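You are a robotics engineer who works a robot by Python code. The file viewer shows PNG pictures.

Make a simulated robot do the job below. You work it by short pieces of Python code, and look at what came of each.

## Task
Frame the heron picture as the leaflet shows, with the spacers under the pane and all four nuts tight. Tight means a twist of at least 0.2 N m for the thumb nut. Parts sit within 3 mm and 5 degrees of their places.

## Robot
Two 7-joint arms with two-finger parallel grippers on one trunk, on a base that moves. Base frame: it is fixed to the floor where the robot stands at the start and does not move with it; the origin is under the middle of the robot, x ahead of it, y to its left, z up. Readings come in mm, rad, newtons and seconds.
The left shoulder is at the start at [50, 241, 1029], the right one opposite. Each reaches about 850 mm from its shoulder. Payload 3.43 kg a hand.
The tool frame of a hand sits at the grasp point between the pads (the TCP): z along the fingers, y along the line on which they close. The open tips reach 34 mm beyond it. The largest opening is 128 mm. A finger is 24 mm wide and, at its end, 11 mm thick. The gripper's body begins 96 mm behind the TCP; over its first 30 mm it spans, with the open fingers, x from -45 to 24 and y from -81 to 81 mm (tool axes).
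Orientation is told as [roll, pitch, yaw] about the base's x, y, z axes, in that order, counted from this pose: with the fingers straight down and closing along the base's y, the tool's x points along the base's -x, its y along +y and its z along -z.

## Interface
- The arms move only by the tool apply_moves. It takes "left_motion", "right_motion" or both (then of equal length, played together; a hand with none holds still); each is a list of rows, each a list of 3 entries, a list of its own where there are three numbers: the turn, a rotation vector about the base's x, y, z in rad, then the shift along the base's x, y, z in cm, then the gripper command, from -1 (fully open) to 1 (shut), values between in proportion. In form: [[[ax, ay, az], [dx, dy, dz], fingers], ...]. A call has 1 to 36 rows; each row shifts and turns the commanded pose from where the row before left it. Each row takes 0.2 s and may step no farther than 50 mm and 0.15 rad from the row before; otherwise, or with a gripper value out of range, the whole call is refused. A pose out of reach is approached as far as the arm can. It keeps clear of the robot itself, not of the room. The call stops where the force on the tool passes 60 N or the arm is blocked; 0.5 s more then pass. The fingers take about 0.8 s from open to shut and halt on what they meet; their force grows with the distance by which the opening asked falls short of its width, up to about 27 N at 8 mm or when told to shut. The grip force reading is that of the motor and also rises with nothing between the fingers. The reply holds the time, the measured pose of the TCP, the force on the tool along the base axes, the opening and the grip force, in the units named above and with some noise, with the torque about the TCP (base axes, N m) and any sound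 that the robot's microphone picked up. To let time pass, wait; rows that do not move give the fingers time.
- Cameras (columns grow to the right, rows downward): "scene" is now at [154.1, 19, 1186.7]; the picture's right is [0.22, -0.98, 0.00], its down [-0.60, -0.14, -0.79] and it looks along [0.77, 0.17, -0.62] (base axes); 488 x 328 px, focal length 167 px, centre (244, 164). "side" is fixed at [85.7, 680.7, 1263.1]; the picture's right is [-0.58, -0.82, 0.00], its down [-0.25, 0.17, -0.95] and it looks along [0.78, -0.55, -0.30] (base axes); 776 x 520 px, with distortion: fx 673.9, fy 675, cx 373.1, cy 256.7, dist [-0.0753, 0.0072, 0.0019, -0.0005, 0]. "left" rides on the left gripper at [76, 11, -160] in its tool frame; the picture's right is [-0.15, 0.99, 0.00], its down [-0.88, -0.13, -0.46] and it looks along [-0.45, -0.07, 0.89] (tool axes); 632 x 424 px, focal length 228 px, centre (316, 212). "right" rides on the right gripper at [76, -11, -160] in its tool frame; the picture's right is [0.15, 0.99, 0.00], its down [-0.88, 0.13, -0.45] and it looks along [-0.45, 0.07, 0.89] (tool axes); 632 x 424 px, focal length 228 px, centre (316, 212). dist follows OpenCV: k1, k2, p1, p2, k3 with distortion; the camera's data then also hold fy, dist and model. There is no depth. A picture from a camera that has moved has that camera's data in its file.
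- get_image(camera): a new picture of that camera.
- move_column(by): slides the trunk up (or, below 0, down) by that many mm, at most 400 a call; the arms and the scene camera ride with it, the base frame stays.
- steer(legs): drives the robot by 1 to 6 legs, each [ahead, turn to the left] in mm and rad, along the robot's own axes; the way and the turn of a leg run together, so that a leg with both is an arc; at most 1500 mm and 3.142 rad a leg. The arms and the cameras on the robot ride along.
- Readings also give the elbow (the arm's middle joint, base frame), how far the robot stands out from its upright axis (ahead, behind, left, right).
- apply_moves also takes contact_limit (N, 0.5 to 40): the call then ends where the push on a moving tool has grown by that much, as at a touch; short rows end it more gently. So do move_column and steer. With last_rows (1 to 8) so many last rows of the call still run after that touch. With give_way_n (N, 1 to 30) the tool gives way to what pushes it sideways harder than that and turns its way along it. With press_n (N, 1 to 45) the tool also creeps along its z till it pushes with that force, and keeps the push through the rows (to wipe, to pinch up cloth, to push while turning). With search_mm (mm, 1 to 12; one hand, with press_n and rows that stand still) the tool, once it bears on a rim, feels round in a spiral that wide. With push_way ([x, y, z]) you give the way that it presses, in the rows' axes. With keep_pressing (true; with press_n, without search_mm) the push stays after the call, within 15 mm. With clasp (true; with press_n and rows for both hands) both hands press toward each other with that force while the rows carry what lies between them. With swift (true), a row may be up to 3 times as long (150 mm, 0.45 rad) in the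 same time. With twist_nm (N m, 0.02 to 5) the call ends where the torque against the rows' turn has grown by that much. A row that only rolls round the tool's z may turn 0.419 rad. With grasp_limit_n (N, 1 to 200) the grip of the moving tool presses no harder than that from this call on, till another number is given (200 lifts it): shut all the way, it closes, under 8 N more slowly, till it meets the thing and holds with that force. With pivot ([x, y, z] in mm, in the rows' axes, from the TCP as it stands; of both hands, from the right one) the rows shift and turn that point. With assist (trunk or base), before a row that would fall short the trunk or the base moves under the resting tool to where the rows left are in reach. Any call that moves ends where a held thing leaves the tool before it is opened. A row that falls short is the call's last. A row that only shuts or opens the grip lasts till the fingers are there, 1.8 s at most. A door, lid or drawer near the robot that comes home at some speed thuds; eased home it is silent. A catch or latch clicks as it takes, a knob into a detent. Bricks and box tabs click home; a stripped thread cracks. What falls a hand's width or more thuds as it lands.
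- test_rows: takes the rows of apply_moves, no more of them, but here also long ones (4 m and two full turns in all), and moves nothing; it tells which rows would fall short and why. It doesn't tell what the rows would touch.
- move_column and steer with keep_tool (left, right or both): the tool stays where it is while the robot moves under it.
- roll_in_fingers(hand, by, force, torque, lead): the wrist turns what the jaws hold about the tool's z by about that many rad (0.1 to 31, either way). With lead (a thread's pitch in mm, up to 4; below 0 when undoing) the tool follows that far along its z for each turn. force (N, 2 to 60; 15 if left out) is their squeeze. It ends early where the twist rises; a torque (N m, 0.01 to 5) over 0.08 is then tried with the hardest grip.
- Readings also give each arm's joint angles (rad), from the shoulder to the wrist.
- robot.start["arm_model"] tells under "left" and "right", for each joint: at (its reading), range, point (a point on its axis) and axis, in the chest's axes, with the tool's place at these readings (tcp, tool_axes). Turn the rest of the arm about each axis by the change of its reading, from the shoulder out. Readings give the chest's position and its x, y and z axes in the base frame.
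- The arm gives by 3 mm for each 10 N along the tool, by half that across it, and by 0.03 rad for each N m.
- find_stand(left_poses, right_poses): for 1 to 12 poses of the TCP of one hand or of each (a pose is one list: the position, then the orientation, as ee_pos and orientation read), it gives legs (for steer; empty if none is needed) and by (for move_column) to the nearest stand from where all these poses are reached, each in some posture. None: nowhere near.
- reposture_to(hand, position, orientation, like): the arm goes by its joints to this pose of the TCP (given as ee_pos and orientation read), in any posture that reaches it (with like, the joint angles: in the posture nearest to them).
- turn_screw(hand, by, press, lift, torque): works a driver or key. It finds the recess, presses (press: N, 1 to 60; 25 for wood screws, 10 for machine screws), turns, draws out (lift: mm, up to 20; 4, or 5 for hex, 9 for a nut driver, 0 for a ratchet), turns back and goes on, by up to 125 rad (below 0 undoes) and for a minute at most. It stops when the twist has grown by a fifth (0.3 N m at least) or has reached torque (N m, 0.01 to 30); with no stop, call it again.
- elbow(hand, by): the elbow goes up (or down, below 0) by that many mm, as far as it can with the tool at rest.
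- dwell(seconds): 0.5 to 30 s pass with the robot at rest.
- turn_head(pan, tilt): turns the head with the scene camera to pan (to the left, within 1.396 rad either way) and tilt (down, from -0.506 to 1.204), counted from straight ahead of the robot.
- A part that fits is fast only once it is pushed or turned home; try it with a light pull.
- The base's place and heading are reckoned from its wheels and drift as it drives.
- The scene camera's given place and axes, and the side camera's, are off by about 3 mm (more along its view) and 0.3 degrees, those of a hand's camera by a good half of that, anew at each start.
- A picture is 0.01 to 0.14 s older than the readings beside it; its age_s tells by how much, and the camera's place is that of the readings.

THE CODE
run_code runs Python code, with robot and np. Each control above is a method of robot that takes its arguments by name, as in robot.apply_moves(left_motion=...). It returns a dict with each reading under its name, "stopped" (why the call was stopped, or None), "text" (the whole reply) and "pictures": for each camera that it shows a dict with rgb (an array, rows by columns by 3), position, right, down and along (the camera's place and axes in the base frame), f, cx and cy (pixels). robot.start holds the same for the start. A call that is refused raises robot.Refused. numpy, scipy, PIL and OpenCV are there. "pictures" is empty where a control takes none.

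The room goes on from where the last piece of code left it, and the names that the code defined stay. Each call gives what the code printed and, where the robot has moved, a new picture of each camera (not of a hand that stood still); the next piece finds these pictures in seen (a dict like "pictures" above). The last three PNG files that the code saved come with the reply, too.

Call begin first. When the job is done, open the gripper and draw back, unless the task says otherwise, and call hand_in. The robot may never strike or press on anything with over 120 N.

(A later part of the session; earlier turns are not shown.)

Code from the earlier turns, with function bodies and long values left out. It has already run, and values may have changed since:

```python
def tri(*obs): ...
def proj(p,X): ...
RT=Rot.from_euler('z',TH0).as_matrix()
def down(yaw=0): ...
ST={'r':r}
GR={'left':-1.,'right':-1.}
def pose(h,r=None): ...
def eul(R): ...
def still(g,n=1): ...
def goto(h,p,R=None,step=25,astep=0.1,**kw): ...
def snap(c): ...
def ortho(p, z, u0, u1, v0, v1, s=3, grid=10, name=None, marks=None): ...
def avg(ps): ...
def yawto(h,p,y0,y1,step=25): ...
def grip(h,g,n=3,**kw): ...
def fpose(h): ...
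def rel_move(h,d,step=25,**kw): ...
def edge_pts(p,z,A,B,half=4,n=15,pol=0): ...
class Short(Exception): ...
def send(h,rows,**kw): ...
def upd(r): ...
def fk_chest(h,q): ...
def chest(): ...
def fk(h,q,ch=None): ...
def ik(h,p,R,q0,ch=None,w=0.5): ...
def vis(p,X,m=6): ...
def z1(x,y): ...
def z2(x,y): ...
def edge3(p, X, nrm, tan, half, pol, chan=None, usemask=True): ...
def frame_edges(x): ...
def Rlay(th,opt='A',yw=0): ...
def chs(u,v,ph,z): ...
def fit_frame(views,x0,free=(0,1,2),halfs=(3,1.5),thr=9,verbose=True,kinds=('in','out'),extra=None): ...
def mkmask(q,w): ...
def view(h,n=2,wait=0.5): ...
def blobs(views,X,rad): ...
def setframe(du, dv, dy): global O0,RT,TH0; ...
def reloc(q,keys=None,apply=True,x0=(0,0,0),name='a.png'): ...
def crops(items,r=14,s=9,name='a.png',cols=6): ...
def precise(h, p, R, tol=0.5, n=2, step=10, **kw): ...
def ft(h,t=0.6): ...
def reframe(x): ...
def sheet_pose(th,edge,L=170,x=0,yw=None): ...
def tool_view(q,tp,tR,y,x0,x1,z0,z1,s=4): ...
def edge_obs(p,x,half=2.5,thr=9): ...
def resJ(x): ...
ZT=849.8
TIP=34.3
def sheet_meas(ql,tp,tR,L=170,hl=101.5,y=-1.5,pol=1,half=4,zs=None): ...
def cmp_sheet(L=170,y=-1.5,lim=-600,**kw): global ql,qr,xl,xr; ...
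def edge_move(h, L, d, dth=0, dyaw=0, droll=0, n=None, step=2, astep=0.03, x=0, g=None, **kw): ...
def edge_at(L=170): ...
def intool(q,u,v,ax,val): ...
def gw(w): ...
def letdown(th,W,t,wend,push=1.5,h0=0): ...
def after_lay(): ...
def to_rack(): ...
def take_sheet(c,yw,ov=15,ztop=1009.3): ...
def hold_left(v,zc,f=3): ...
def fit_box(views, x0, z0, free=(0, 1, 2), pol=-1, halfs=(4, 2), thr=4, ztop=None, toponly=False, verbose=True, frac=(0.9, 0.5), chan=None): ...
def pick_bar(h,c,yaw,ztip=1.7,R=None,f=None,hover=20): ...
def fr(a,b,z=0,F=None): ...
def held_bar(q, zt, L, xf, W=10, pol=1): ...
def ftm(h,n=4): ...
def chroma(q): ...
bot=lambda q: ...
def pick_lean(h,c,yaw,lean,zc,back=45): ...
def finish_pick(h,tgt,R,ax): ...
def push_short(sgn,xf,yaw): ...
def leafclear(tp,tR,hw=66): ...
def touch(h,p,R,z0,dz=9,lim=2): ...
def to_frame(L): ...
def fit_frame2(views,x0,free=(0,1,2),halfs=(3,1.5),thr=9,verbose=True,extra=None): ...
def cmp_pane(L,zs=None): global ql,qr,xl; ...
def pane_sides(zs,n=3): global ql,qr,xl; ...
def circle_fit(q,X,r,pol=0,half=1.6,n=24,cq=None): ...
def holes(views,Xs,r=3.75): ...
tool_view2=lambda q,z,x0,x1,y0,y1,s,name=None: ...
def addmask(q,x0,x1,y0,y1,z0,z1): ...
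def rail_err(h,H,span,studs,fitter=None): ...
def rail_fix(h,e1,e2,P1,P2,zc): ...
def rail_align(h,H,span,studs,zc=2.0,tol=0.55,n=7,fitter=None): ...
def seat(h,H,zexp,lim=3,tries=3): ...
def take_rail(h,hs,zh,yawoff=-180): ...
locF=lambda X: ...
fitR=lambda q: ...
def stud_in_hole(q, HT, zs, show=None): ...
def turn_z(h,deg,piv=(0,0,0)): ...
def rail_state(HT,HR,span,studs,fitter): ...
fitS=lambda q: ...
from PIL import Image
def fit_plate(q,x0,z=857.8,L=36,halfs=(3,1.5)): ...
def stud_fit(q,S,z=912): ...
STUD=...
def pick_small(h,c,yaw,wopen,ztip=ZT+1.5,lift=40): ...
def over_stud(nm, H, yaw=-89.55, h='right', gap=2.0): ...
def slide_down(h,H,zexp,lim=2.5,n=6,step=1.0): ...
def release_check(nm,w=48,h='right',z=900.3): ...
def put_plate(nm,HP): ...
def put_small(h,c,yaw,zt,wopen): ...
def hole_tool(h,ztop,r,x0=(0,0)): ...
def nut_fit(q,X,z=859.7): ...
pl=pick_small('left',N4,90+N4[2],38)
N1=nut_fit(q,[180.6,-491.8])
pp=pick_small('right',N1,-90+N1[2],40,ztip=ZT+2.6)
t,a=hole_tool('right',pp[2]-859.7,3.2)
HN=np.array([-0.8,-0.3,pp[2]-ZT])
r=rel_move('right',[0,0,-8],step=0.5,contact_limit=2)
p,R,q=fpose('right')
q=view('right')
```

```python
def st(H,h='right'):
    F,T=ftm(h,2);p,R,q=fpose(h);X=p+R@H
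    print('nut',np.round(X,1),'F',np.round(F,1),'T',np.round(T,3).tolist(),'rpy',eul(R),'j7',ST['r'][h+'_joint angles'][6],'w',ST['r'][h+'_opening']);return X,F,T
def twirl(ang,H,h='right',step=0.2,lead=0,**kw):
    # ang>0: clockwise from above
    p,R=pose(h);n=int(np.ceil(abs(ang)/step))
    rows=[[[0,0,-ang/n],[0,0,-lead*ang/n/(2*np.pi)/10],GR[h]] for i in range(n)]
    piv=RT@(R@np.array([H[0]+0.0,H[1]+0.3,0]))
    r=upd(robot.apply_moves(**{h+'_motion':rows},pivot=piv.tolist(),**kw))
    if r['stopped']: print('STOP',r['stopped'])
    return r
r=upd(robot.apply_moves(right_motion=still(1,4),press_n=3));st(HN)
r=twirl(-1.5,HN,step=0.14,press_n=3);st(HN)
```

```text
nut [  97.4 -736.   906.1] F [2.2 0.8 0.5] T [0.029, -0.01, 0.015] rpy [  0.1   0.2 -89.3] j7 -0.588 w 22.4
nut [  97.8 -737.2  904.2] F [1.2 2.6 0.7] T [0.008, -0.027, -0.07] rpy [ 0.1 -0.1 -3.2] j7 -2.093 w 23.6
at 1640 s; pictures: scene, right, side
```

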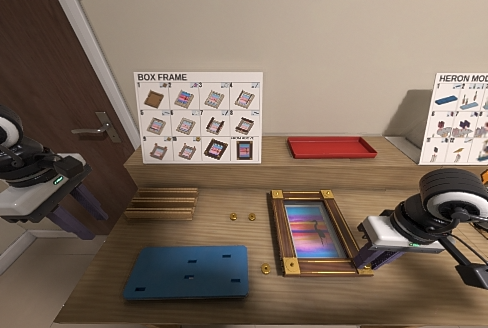

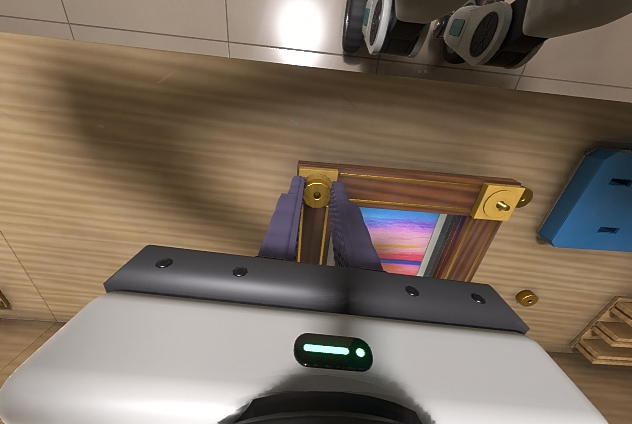

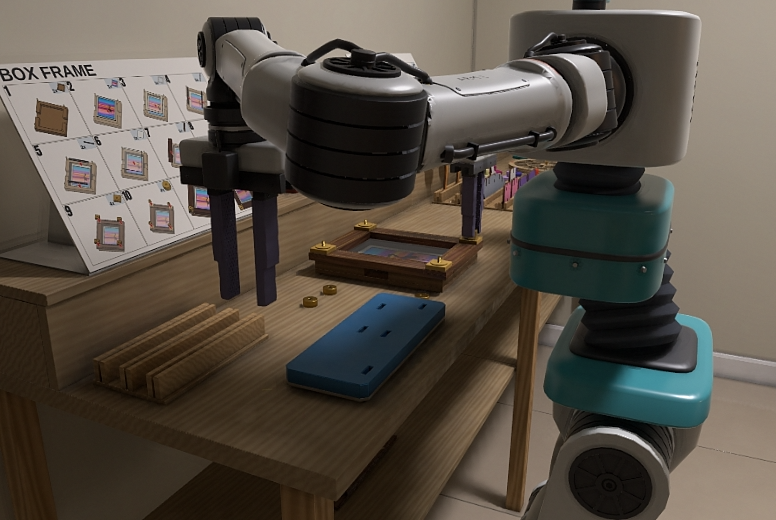

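```python
q=view('right');a=tool_view2(q,HN[2]-9.9,-30,30,-30,30,12,'a.png')
s=snap('side');Image.fromarray(s['rgb'][210:260,435:505]).resize((1120,800),Image.BICUBIC).save('c.png')
print(ST['r']['text'])
```

```text
time: 1640.8
left_ee_pos: [743.6, 382.4, 1022.3]
left_orientation: [0.002, 0.0, 2.077]
left_force: [0.3, 0.2, 0.0]
left_mean force: [0.38, -0.34, 0.16]
left_wrist_torque: [-0.02, 0.0, -0.02]
left_opening: 37.9
left_gripper_force: 0.0
left_joint angles: [1.374, 1.372, -1.196, 2.117, -1.51, 1.745, -0.824]
left_elbow: [453.5, 435.2, 1206.0]
right_ee_pos: [1014.7, -220.0, 941.5]
right_orientation: [0.003, -0.003, 0.447]
right_force: [-0.5, 3.2, 1.2]
right_mean force: [-0.52, 3.48, 0.31]
right_wrist_torque: [0.03, 0.01, -0.06]
right_opening: 23.6
right_gripper_force: 27.1
right_joint angles: [1.133, 1.37, -1.253, 2.374, -1.71, 1.552, -2.093]
right_elbow: [969.1, -518.5, 1185.6]
trunk travel left (down, up): [-385.0, 16.0]
robot x, y, heading: [599.9, -100.7, 0.504]
stands out: [425.0, 280.0, 607.0, 604.0]
chest position: [600.5, -103.8, 1213.4]
chest axes: [[0.8762, 0.4819, -0.0001], [-0.4819, 0.8762, -0.0003], [0.0, 0.0003, 1.0]]
head pan, tilt: [-0.002, 0.702]
at 1641 s; pictures: scene, side, a.png, c.png
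```

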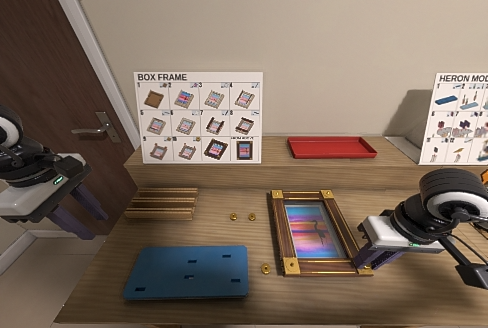

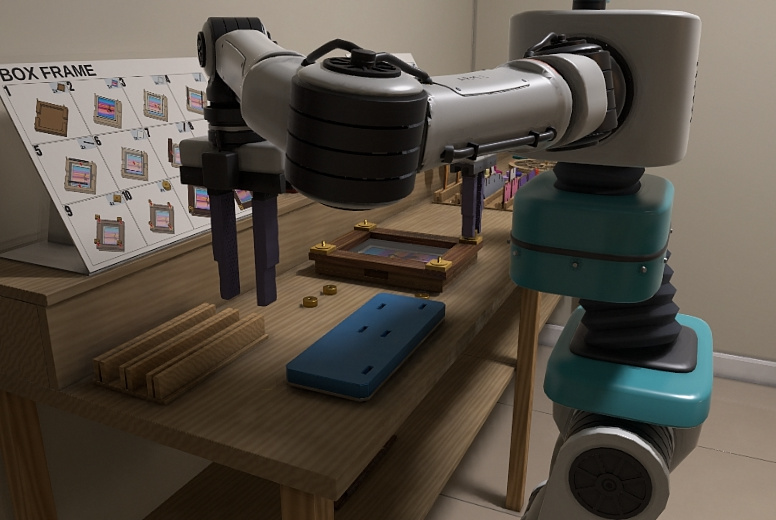

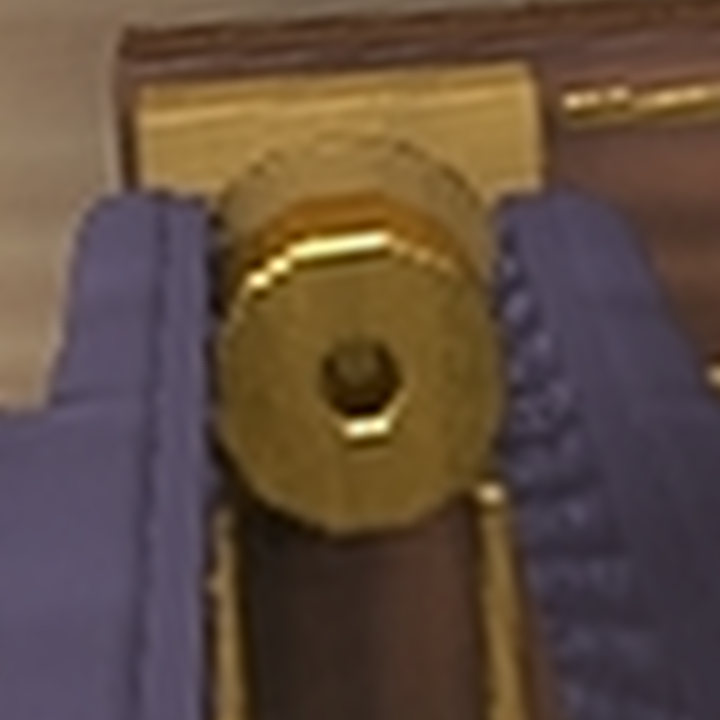

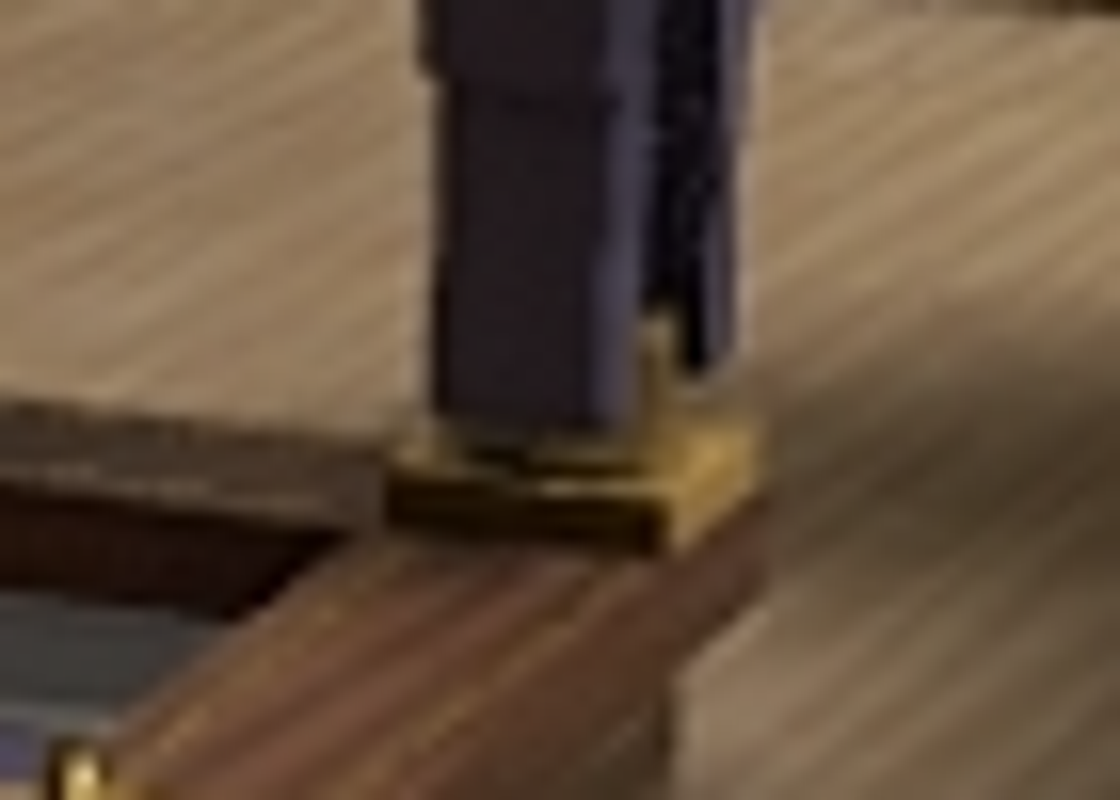

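```python
X,F,T=st(HN)
rel_move('right',[0.15*F[0],0.15*F[1],0],step=2);X,F,T=st(HN)
r=rel_move('right',[0,0,2.5],step=0.4,contact_limit=2.5);print(r['stopped']);X,F,T=st(HN)
q=view('right');a=tool_view2(q,HN[2]-9.9,-30,30,-30,30,12,'a.png')
fit_plate(q,[97.15,-556.65,0.3],900.3)
```

```text
nut [  97.8 -737.1  904.2] F [1.3 2.5 0.5] T [0.024, -0.008, -0.07] rpy [ 0.2 -0.1 -3.1] j7 -2.094 w 23.6
nut [  97.7 -737.1  904.1] F [0.6 0.4 0. ] T [0.03, 0.024, 0.025] rpy [ 0.1 -0.1 -3.3] j7 -2.089 w 23.6
stopped in row 6 (right hand): the force on the tool changed by as much as was asked; the commanded pose now lies on the row's line, as far along as the tool got
nut [  97.7 -737.1  904.1] F [-0.   0.2  0.3] T [0.021, 0.017, 0.005] rpy [ 0.1 -0.1 -3.3] j7 -2.089 w 23.6
plate [96.49, -558.12, -0.58, 36.62] 28 0.28
at 1648 s; pictures: scene, side, a.png
```

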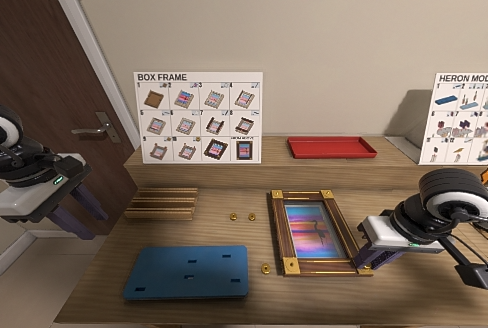

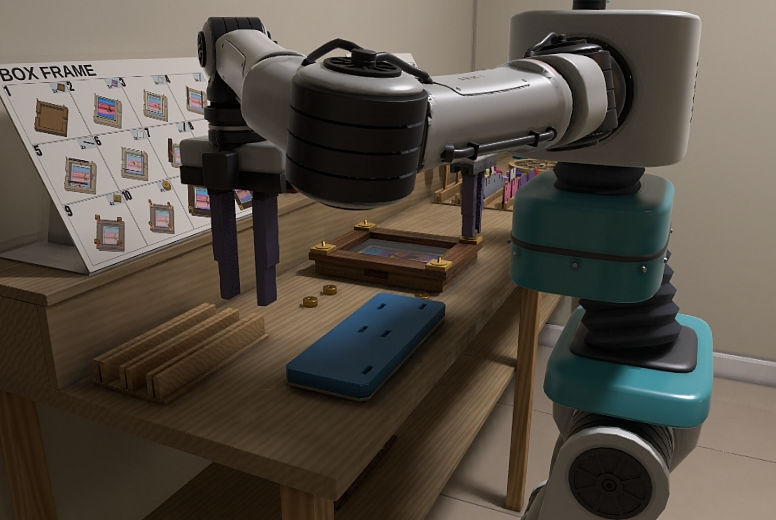

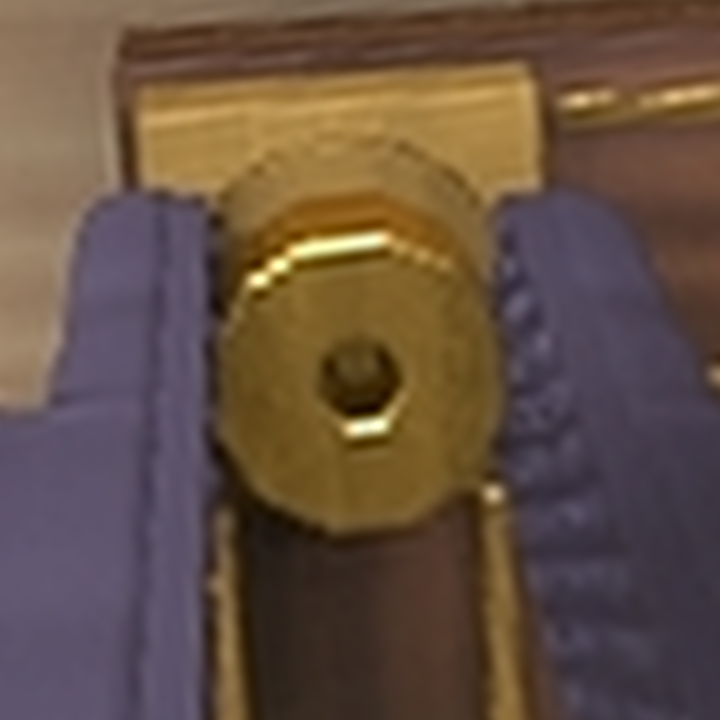

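```python
grip('right',gw(40),3);rel_move('right',[0,0,35],step=8)
S=STUD['NR']
qa=view('right')
goto('right',[S[0]+20,S[1]-75,965],down(-89.55),step=15)
qb=view('right')
s=snap('side');Image.fromarray(s['rgb'][210:260,435:505]).resize((1120,800),Image.BICUBIC).save('c.png')
Image.fromarray(np.hstack([ortho(w,918,S[0]-30,S[0]+30,S[1]-30,S[1]+30,11,10,marks=[S]) for w in(qa,qb)])).save('a.png')
```

```text
at 1655 s; pictures: scene, right, side, c.png, a.png
```

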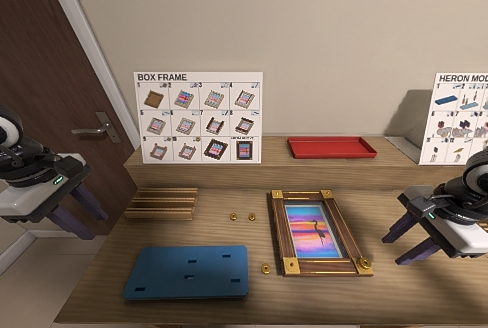

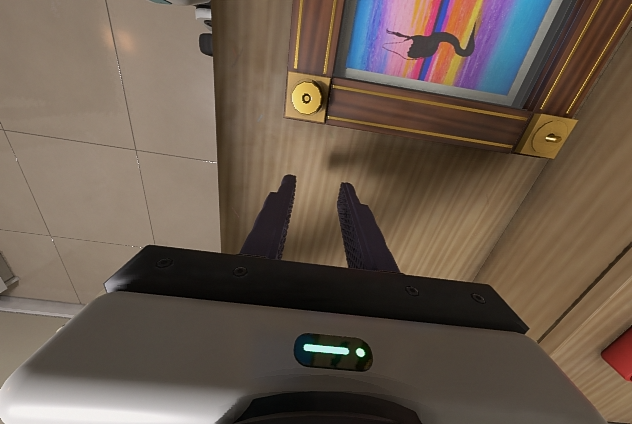

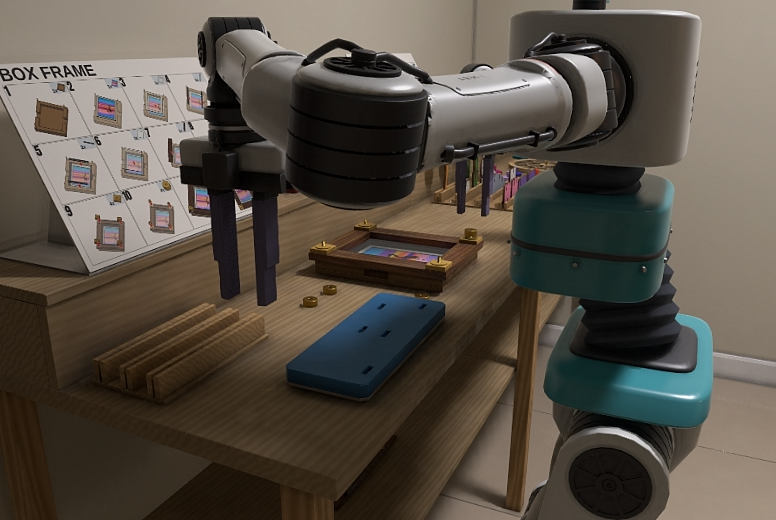

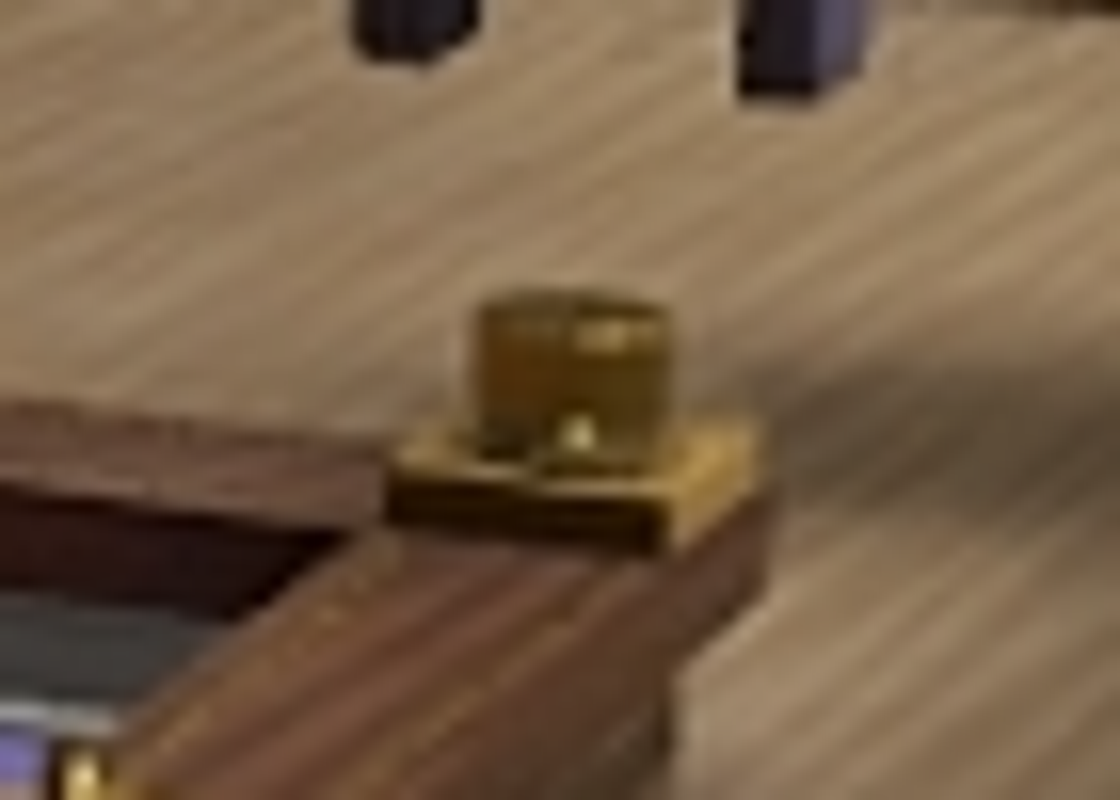

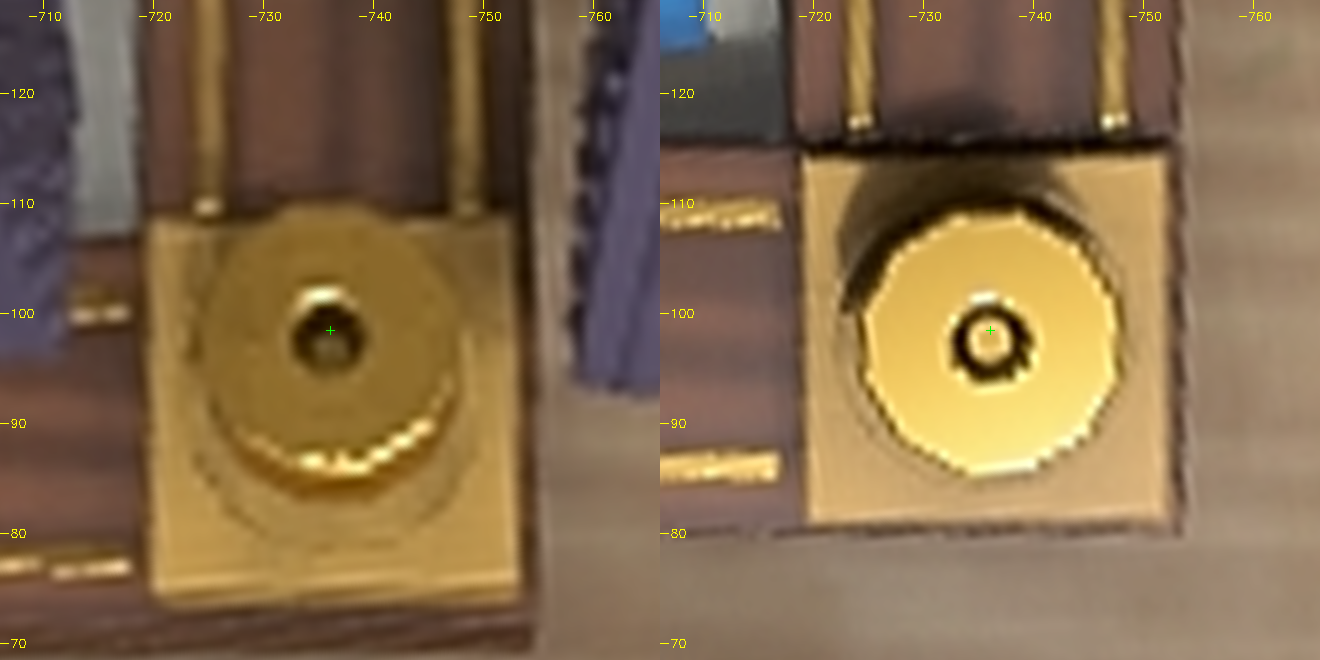

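```python
def nut_pos(views,S,z):
    obs=[]
    for w in views:
        c=circle_fit(w,[S[0],S[1],z],3.3,1,half=1.8);obs.append((w,*proj(w,c[0])[0]))
    X,e=tri(*obs);print('nut top',np.round(X,2).tolist(),e);return X
Xn=nut_pos([qa,qb],S,918)
H0=np.array([0,-0.3,TIP])
R=down(-89.55)
goto('right',[Xn[0],Xn[1],965],R,step=15)
precise('right',Xn-R@H0+[0,0,3],R,tol=0.4,n=3,step=6)
precise('right',Xn-R@H0+[0,0,-7.3],R,tol=0.4,n=2,step=4)
st(H0)
grip('right',1,2);st(H0)
```

```text
nut top [97.29, -736.11, 918.85] [0.08, 0.08]
nut [  97.7 -736.6  911.7] F [-0.1 -0.2 -0. ] T [-0.002, -0.004, 0.0] rpy [  0.3  -0.1 -89.2] j7 -0.588 w 39.5
nut [  97.8 -736.6  911.8] F [ 0.6 -0.2  0.1] T [-0.011, 0.0, -0.02] rpy [  0.3  -0.1 -89.2] j7 -0.588 w 23.0
at 1667 s; pictures: scene, right, side
```

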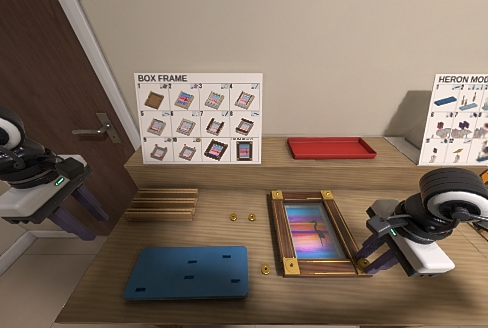

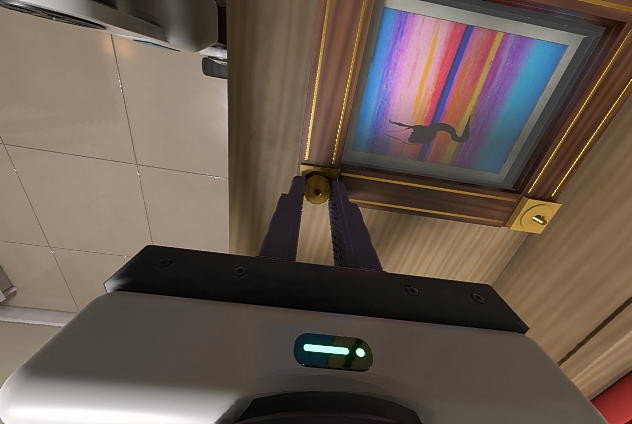

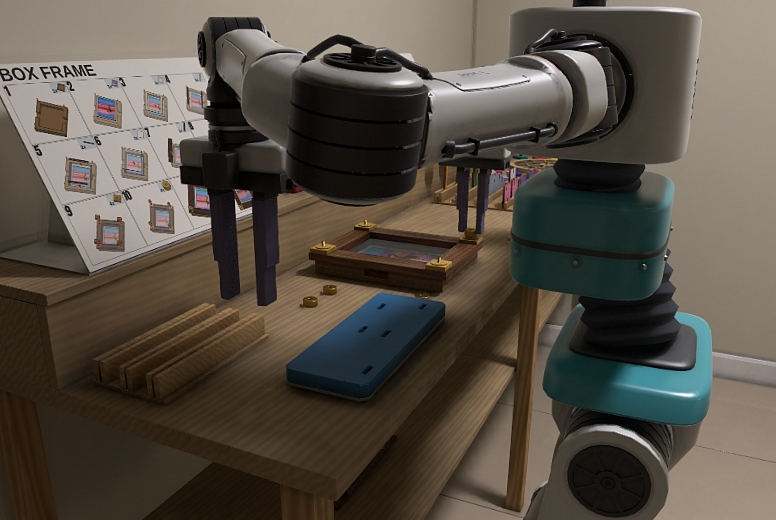

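```python
r=upd(robot.roll_in_fingers(hand='right',by=6.28,force=15,torque=0.08,lead=1.0));print(r['stopped'],[k for k in r if not k.startswith(('left_','right_'))])
GR['right']=gw(r['right_opening']);st(H0)
q=view('right');a=tool_view2(q,q['tp'][2]-918,-30,30,-30,30,12,'a.png')
s=snap('side');Image.fromarray(s['rgb'][210:260,435:505]).resize((1120,800),Image.BICUBIC).save('c.png')
```

```text
>> fingers rolled: 6.283
>> strokes: 3
None ['stopped', 'text', 'time', 'trunk travel left (down, up)', 'robot x, y, heading', 'stands out', 'chest position', 'chest axes', 'head pan, tilt', 'fingers rolled', 'strokes', 'pictures']
nut [  98.6 -736.1  911.7] F [-0.2 -0.   0.1] T [-0.011, 0.0, -0.005] rpy [-0.2 -0.3 91. ] j7 2.527 w 36.8
at 1687 s; pictures: scene, right, side, a.png, c.png
```

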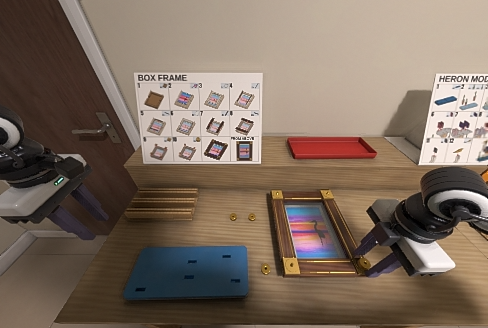

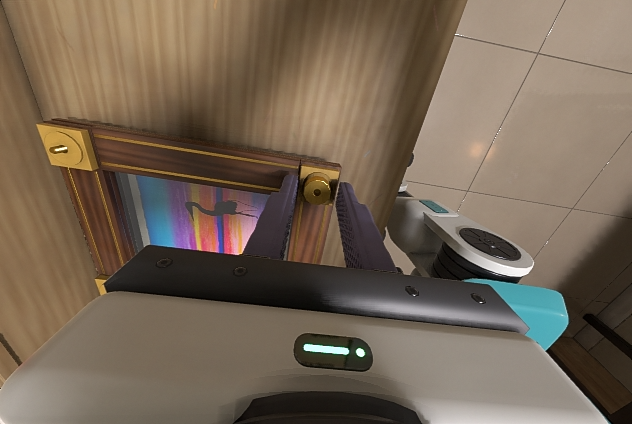

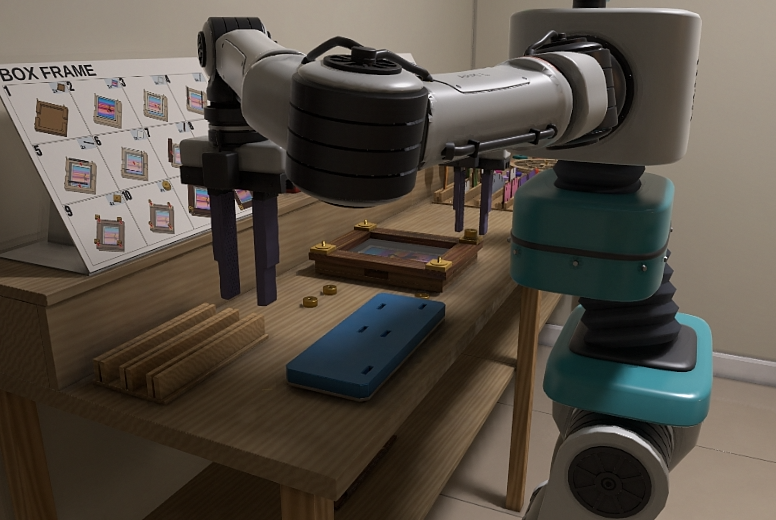

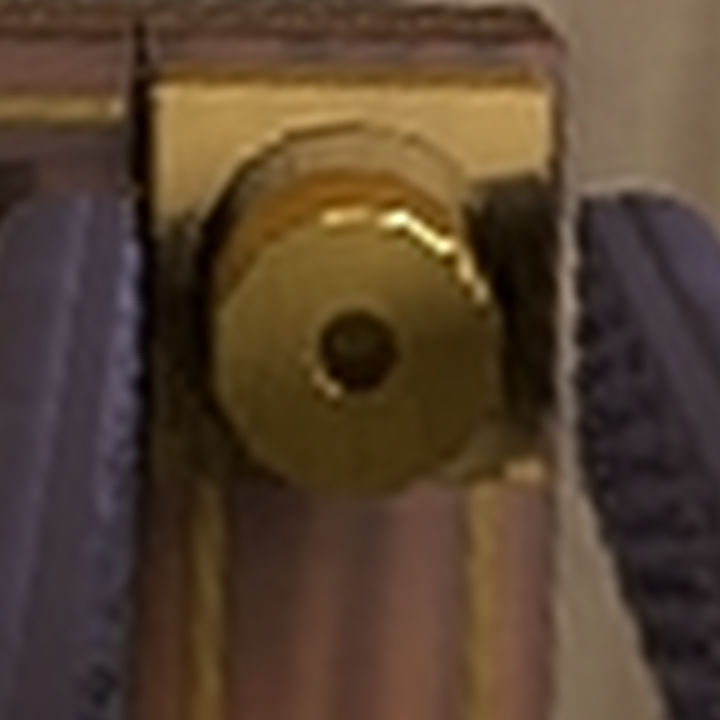

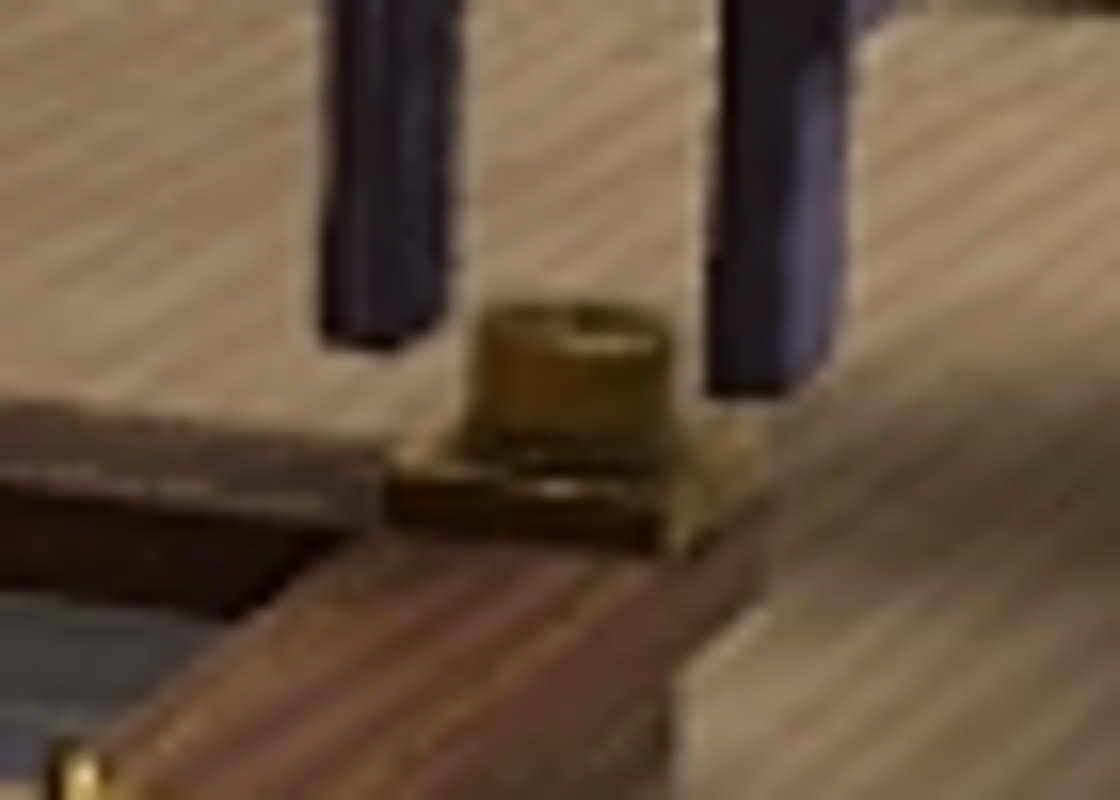

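```python
def roll(by,torque=0.08,force=15,lead=1.0,h='right'):
    r=upd(robot.roll_in_fingers(hand=h,by=by,force=force,torque=torque,lead=lead));print('stopped:',r['stopped'])
    GR[h]=gw(r[h+'_opening']);return r
def sidecrop(S,name=None,z=905):
    s=avg([snap('side') for i in range(3)]);u,v=proj(s,[S[0],S[1],z])[0].round().astype(int)
    im=np.array(Image.fromarray(np.asarray(s['rgb'],np.uint8)[v-22:v+23,u-24:u+24]).resize((48*16,45*16),Image.BICUBIC))
    if name: Image.fromarray(im).save(name)
    return im
rel_move('right',[0,0,-1.5],step=1);st(H0)
r=roll(18.85);st(H0)
q=view('right');a=tool_view2(q,q['tp'][2]-915,-30,30,-30,30,12)
Image.fromarray(np.hstack([a,sidecrop(S)])).save('a.png')
```

```text
nut [  98.6 -737.1  909.8] F [-0.   0.1 -0.1] T [-0.002, 0.018, -0.005] rpy [-0.2 -0.4 91. ] j7 2.524 w 36.8
>> fingers rolled: 17.401
>> strokes: 8
>> stopped: the twist at the wrist rose to the torque asked for
stopped: the twist at the wrist rose to the torque asked for
nut [  98.5 -735.1  906.6] F [-0.2  0.2 -0. ] T [0.022, -0.023, 0.0] rpy [  -0.     0.3 -151.3] j7 0.463 w 36.7
at 1766 s; pictures: scene, right, side, a.png
```

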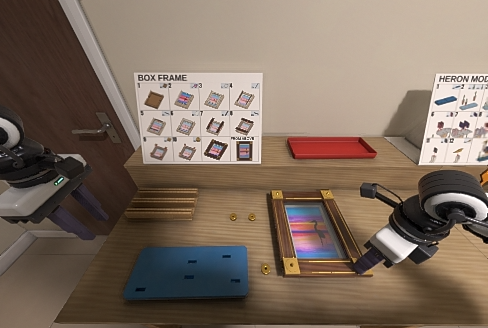

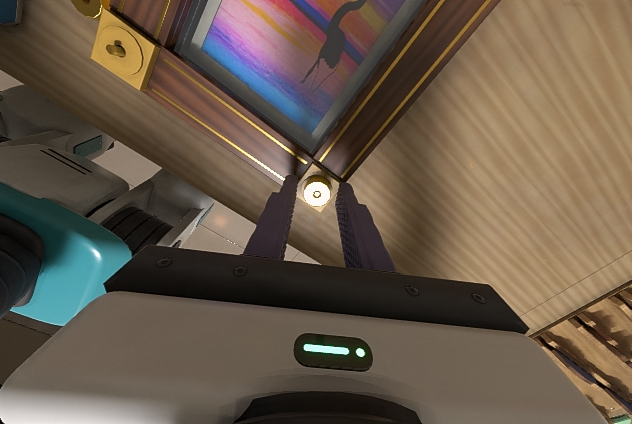

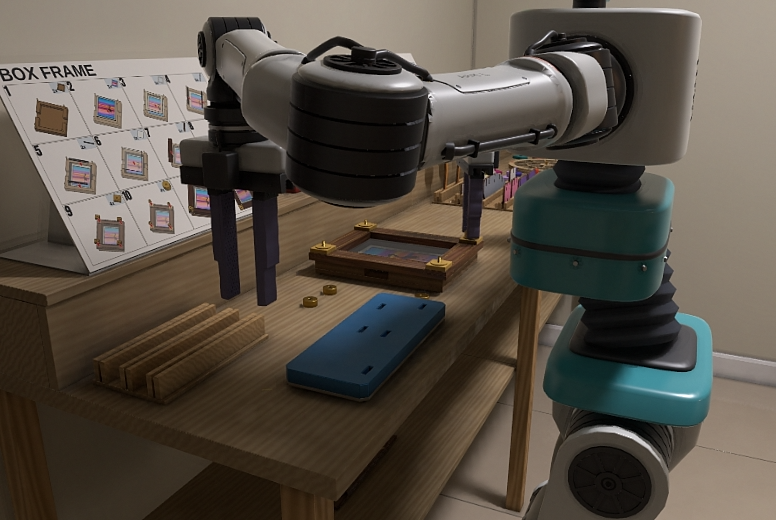

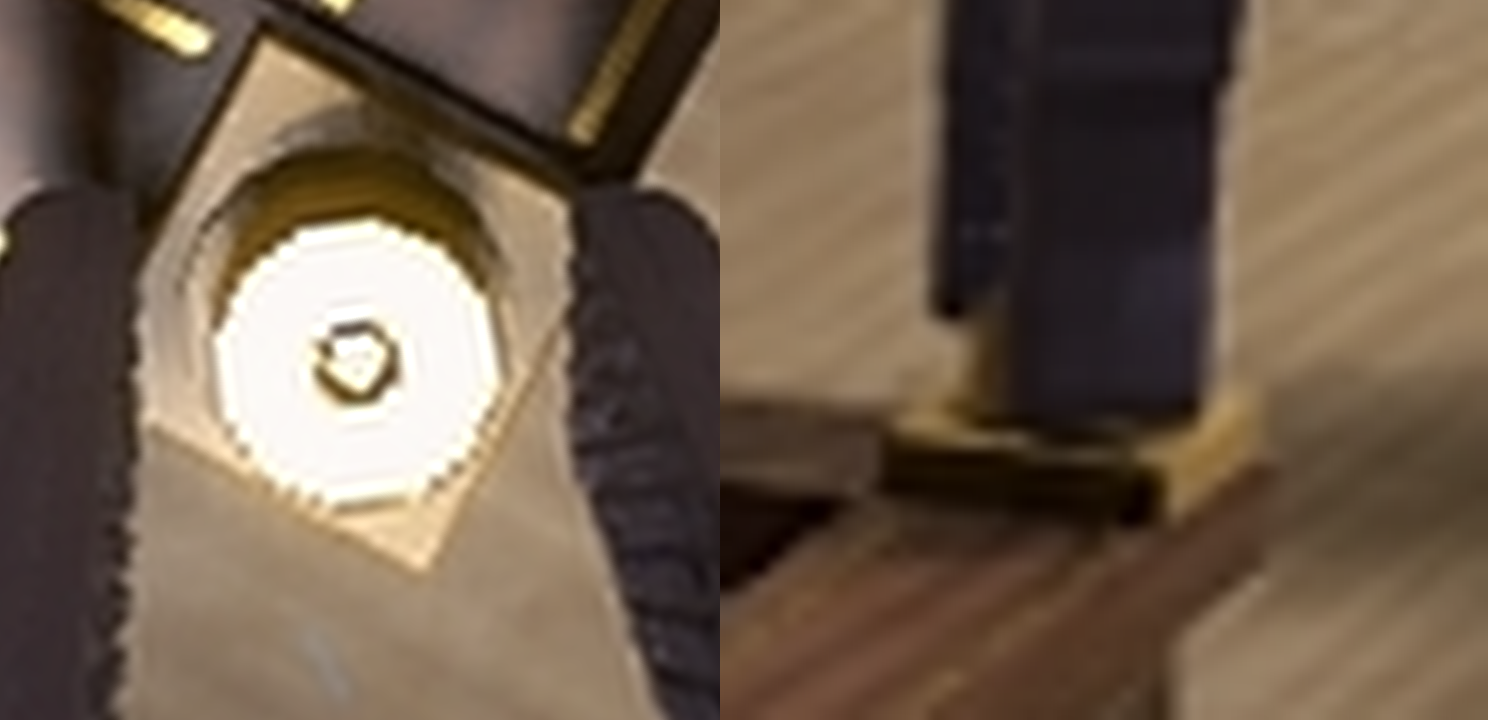

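```python
def cur_yaw(h='right'):
    y=eul(pose(h)[1])[2];j=ST['r'][h+'_joint angles'][6];g=-123-np.degrees(j)
    return y+360*np.round((g-y)/360)
def inspect_nut(nm,z,name='a.png'):
    S=STUD[nm];y=cur_yaw()
    rel_move('right',[0,0,30],step=8)
    yawto('right',[S[0],S[1]+5,968],y,-89.55,step=15)
    qa=view('right')
    goto('right',[S[0]+11,S[1]-76,965],down(-89.55),step=15)
    qb=view('right')
    X=nut_pos([qa,qb],S,z)
    pl=fit_plate(qb,[S[0],S[1],0.45],900.3)
    Image.fromarray(np.hstack([ortho(w,X[2],S[0]-30,S[0]+30,S[1]-24,S[1]+24,12,10,marks=[X]) for w in(qa,qb)]+[sidecrop(S)])).save(name)
    return X,pl,qa,qb
Xn,pl_,qa,qb=inspect_nut('NR',914)
```

```text
nut top [97.25, -735.88, 912.86] [0.38, 0.38]
plate [97.63, -735.58, 0.29, 36.08] 28 0.06
at 1772 s; pictures: scene, right, side, a.png
```

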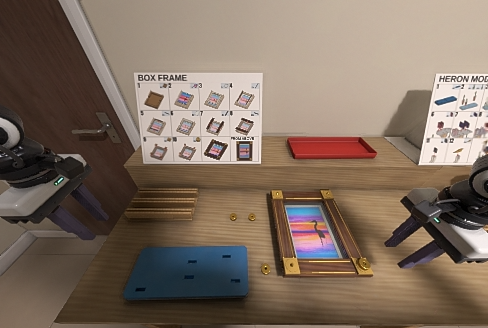

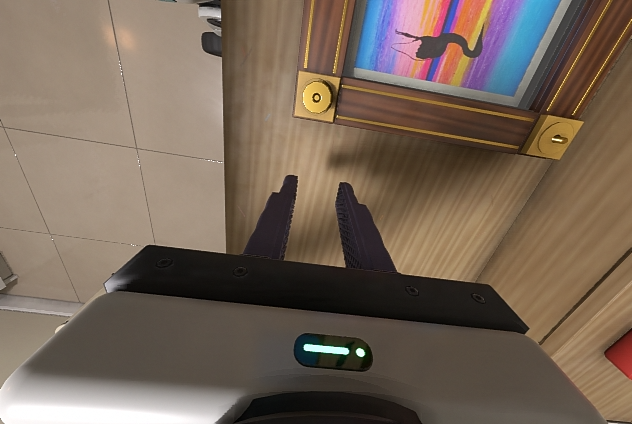

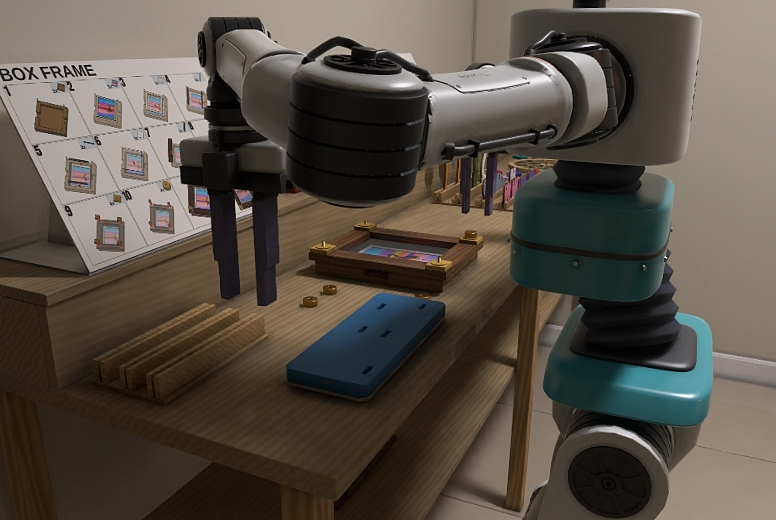

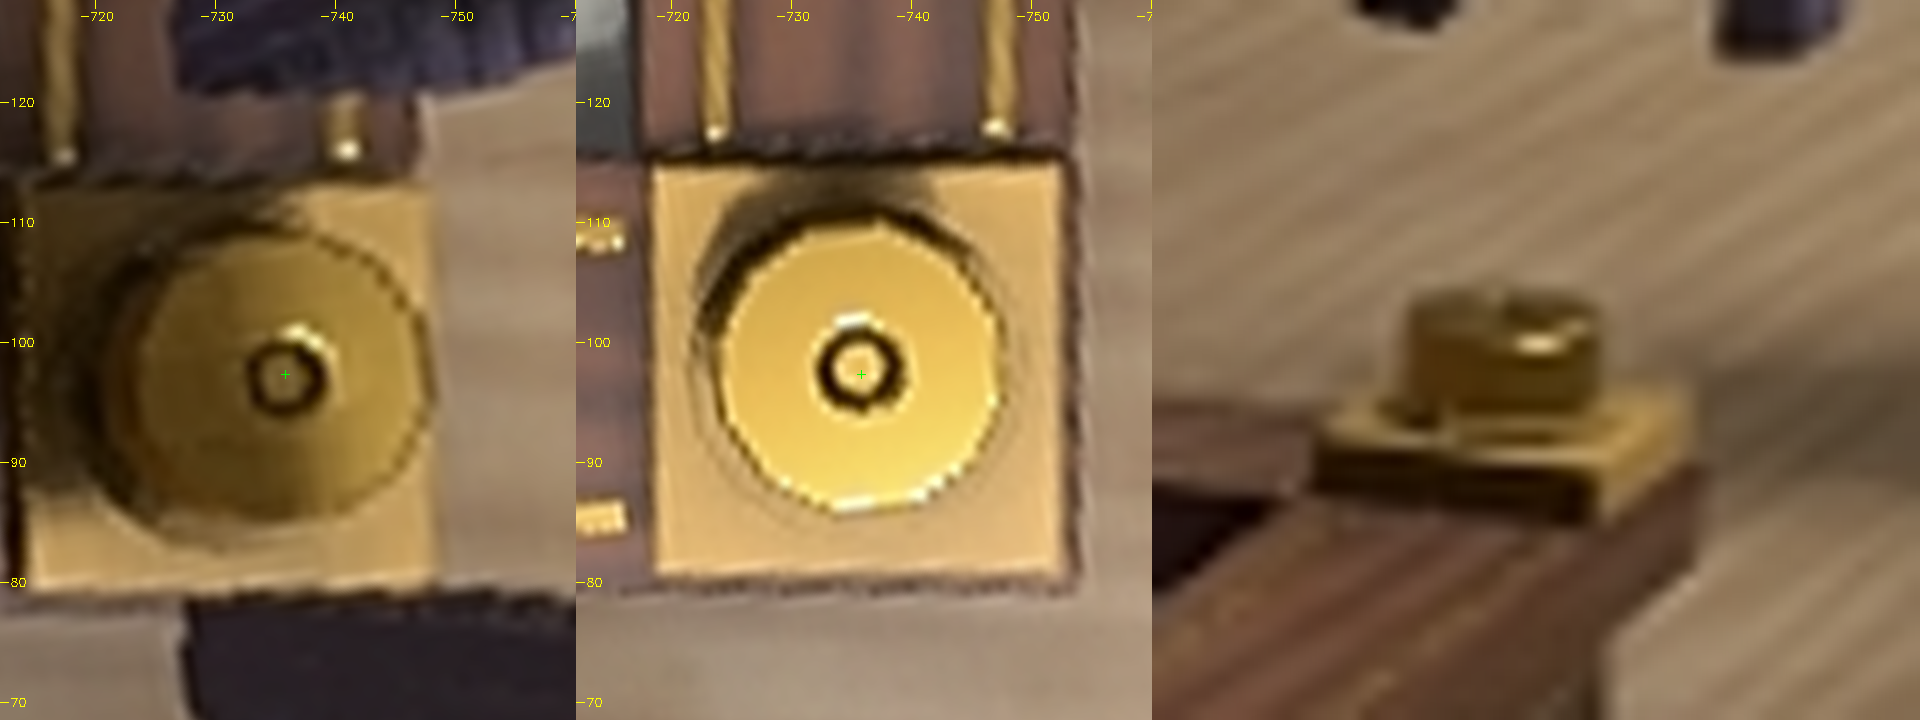

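```python
def on_nut(X,ztip,yaw=-89.55):
    R=down(yaw)
    goto('right',[X[0],X[1],965],R,step=15)
    precise('right',np.array([X[0],X[1],max(X[2],ztip)+3])-R@H0,R,tol=0.4,n=3,step=6)
    precise('right',np.array([X[0],X[1],ztip])-R@H0,R,tol=0.4,n=2,step=4)
    return st(H0)
on_nut([97.5,-735.9,913],905.8)
r=roll(6.28,torque=0.3,lead=1.5);st(H0)
Xn,pl_,qa,qb=inspect_nut('NR',912.5)
```

```text
nut [  97.9 -736.2  907. ] F [-0.2  0.3  0.2] T [0.014, 0.004, 0.01] rpy [  0.2  -0.2 -89.3] j7 -0.614 w 36.7
>> fingers rolled: 6.056
>> strokes: 4
>> stopped: the twist at the wrist rose to the torque asked for
stopped: the twist at the wrist rose to the torque asked for
nut [  97.8 -735.5  905.9] F [ 0.  -0.3  0.1] T [0.018, 0.002, -0.02] rpy [ -0.1  -0.2 101.4] j7 2.32 w 38.2
nut top [97.92, -736.38, 910.75] [0.2, 0.2]
plate [98.14, -736.07, -0.75, 36.07] 28 0.07
at 1822 s; pictures: scene, side, a.png
```

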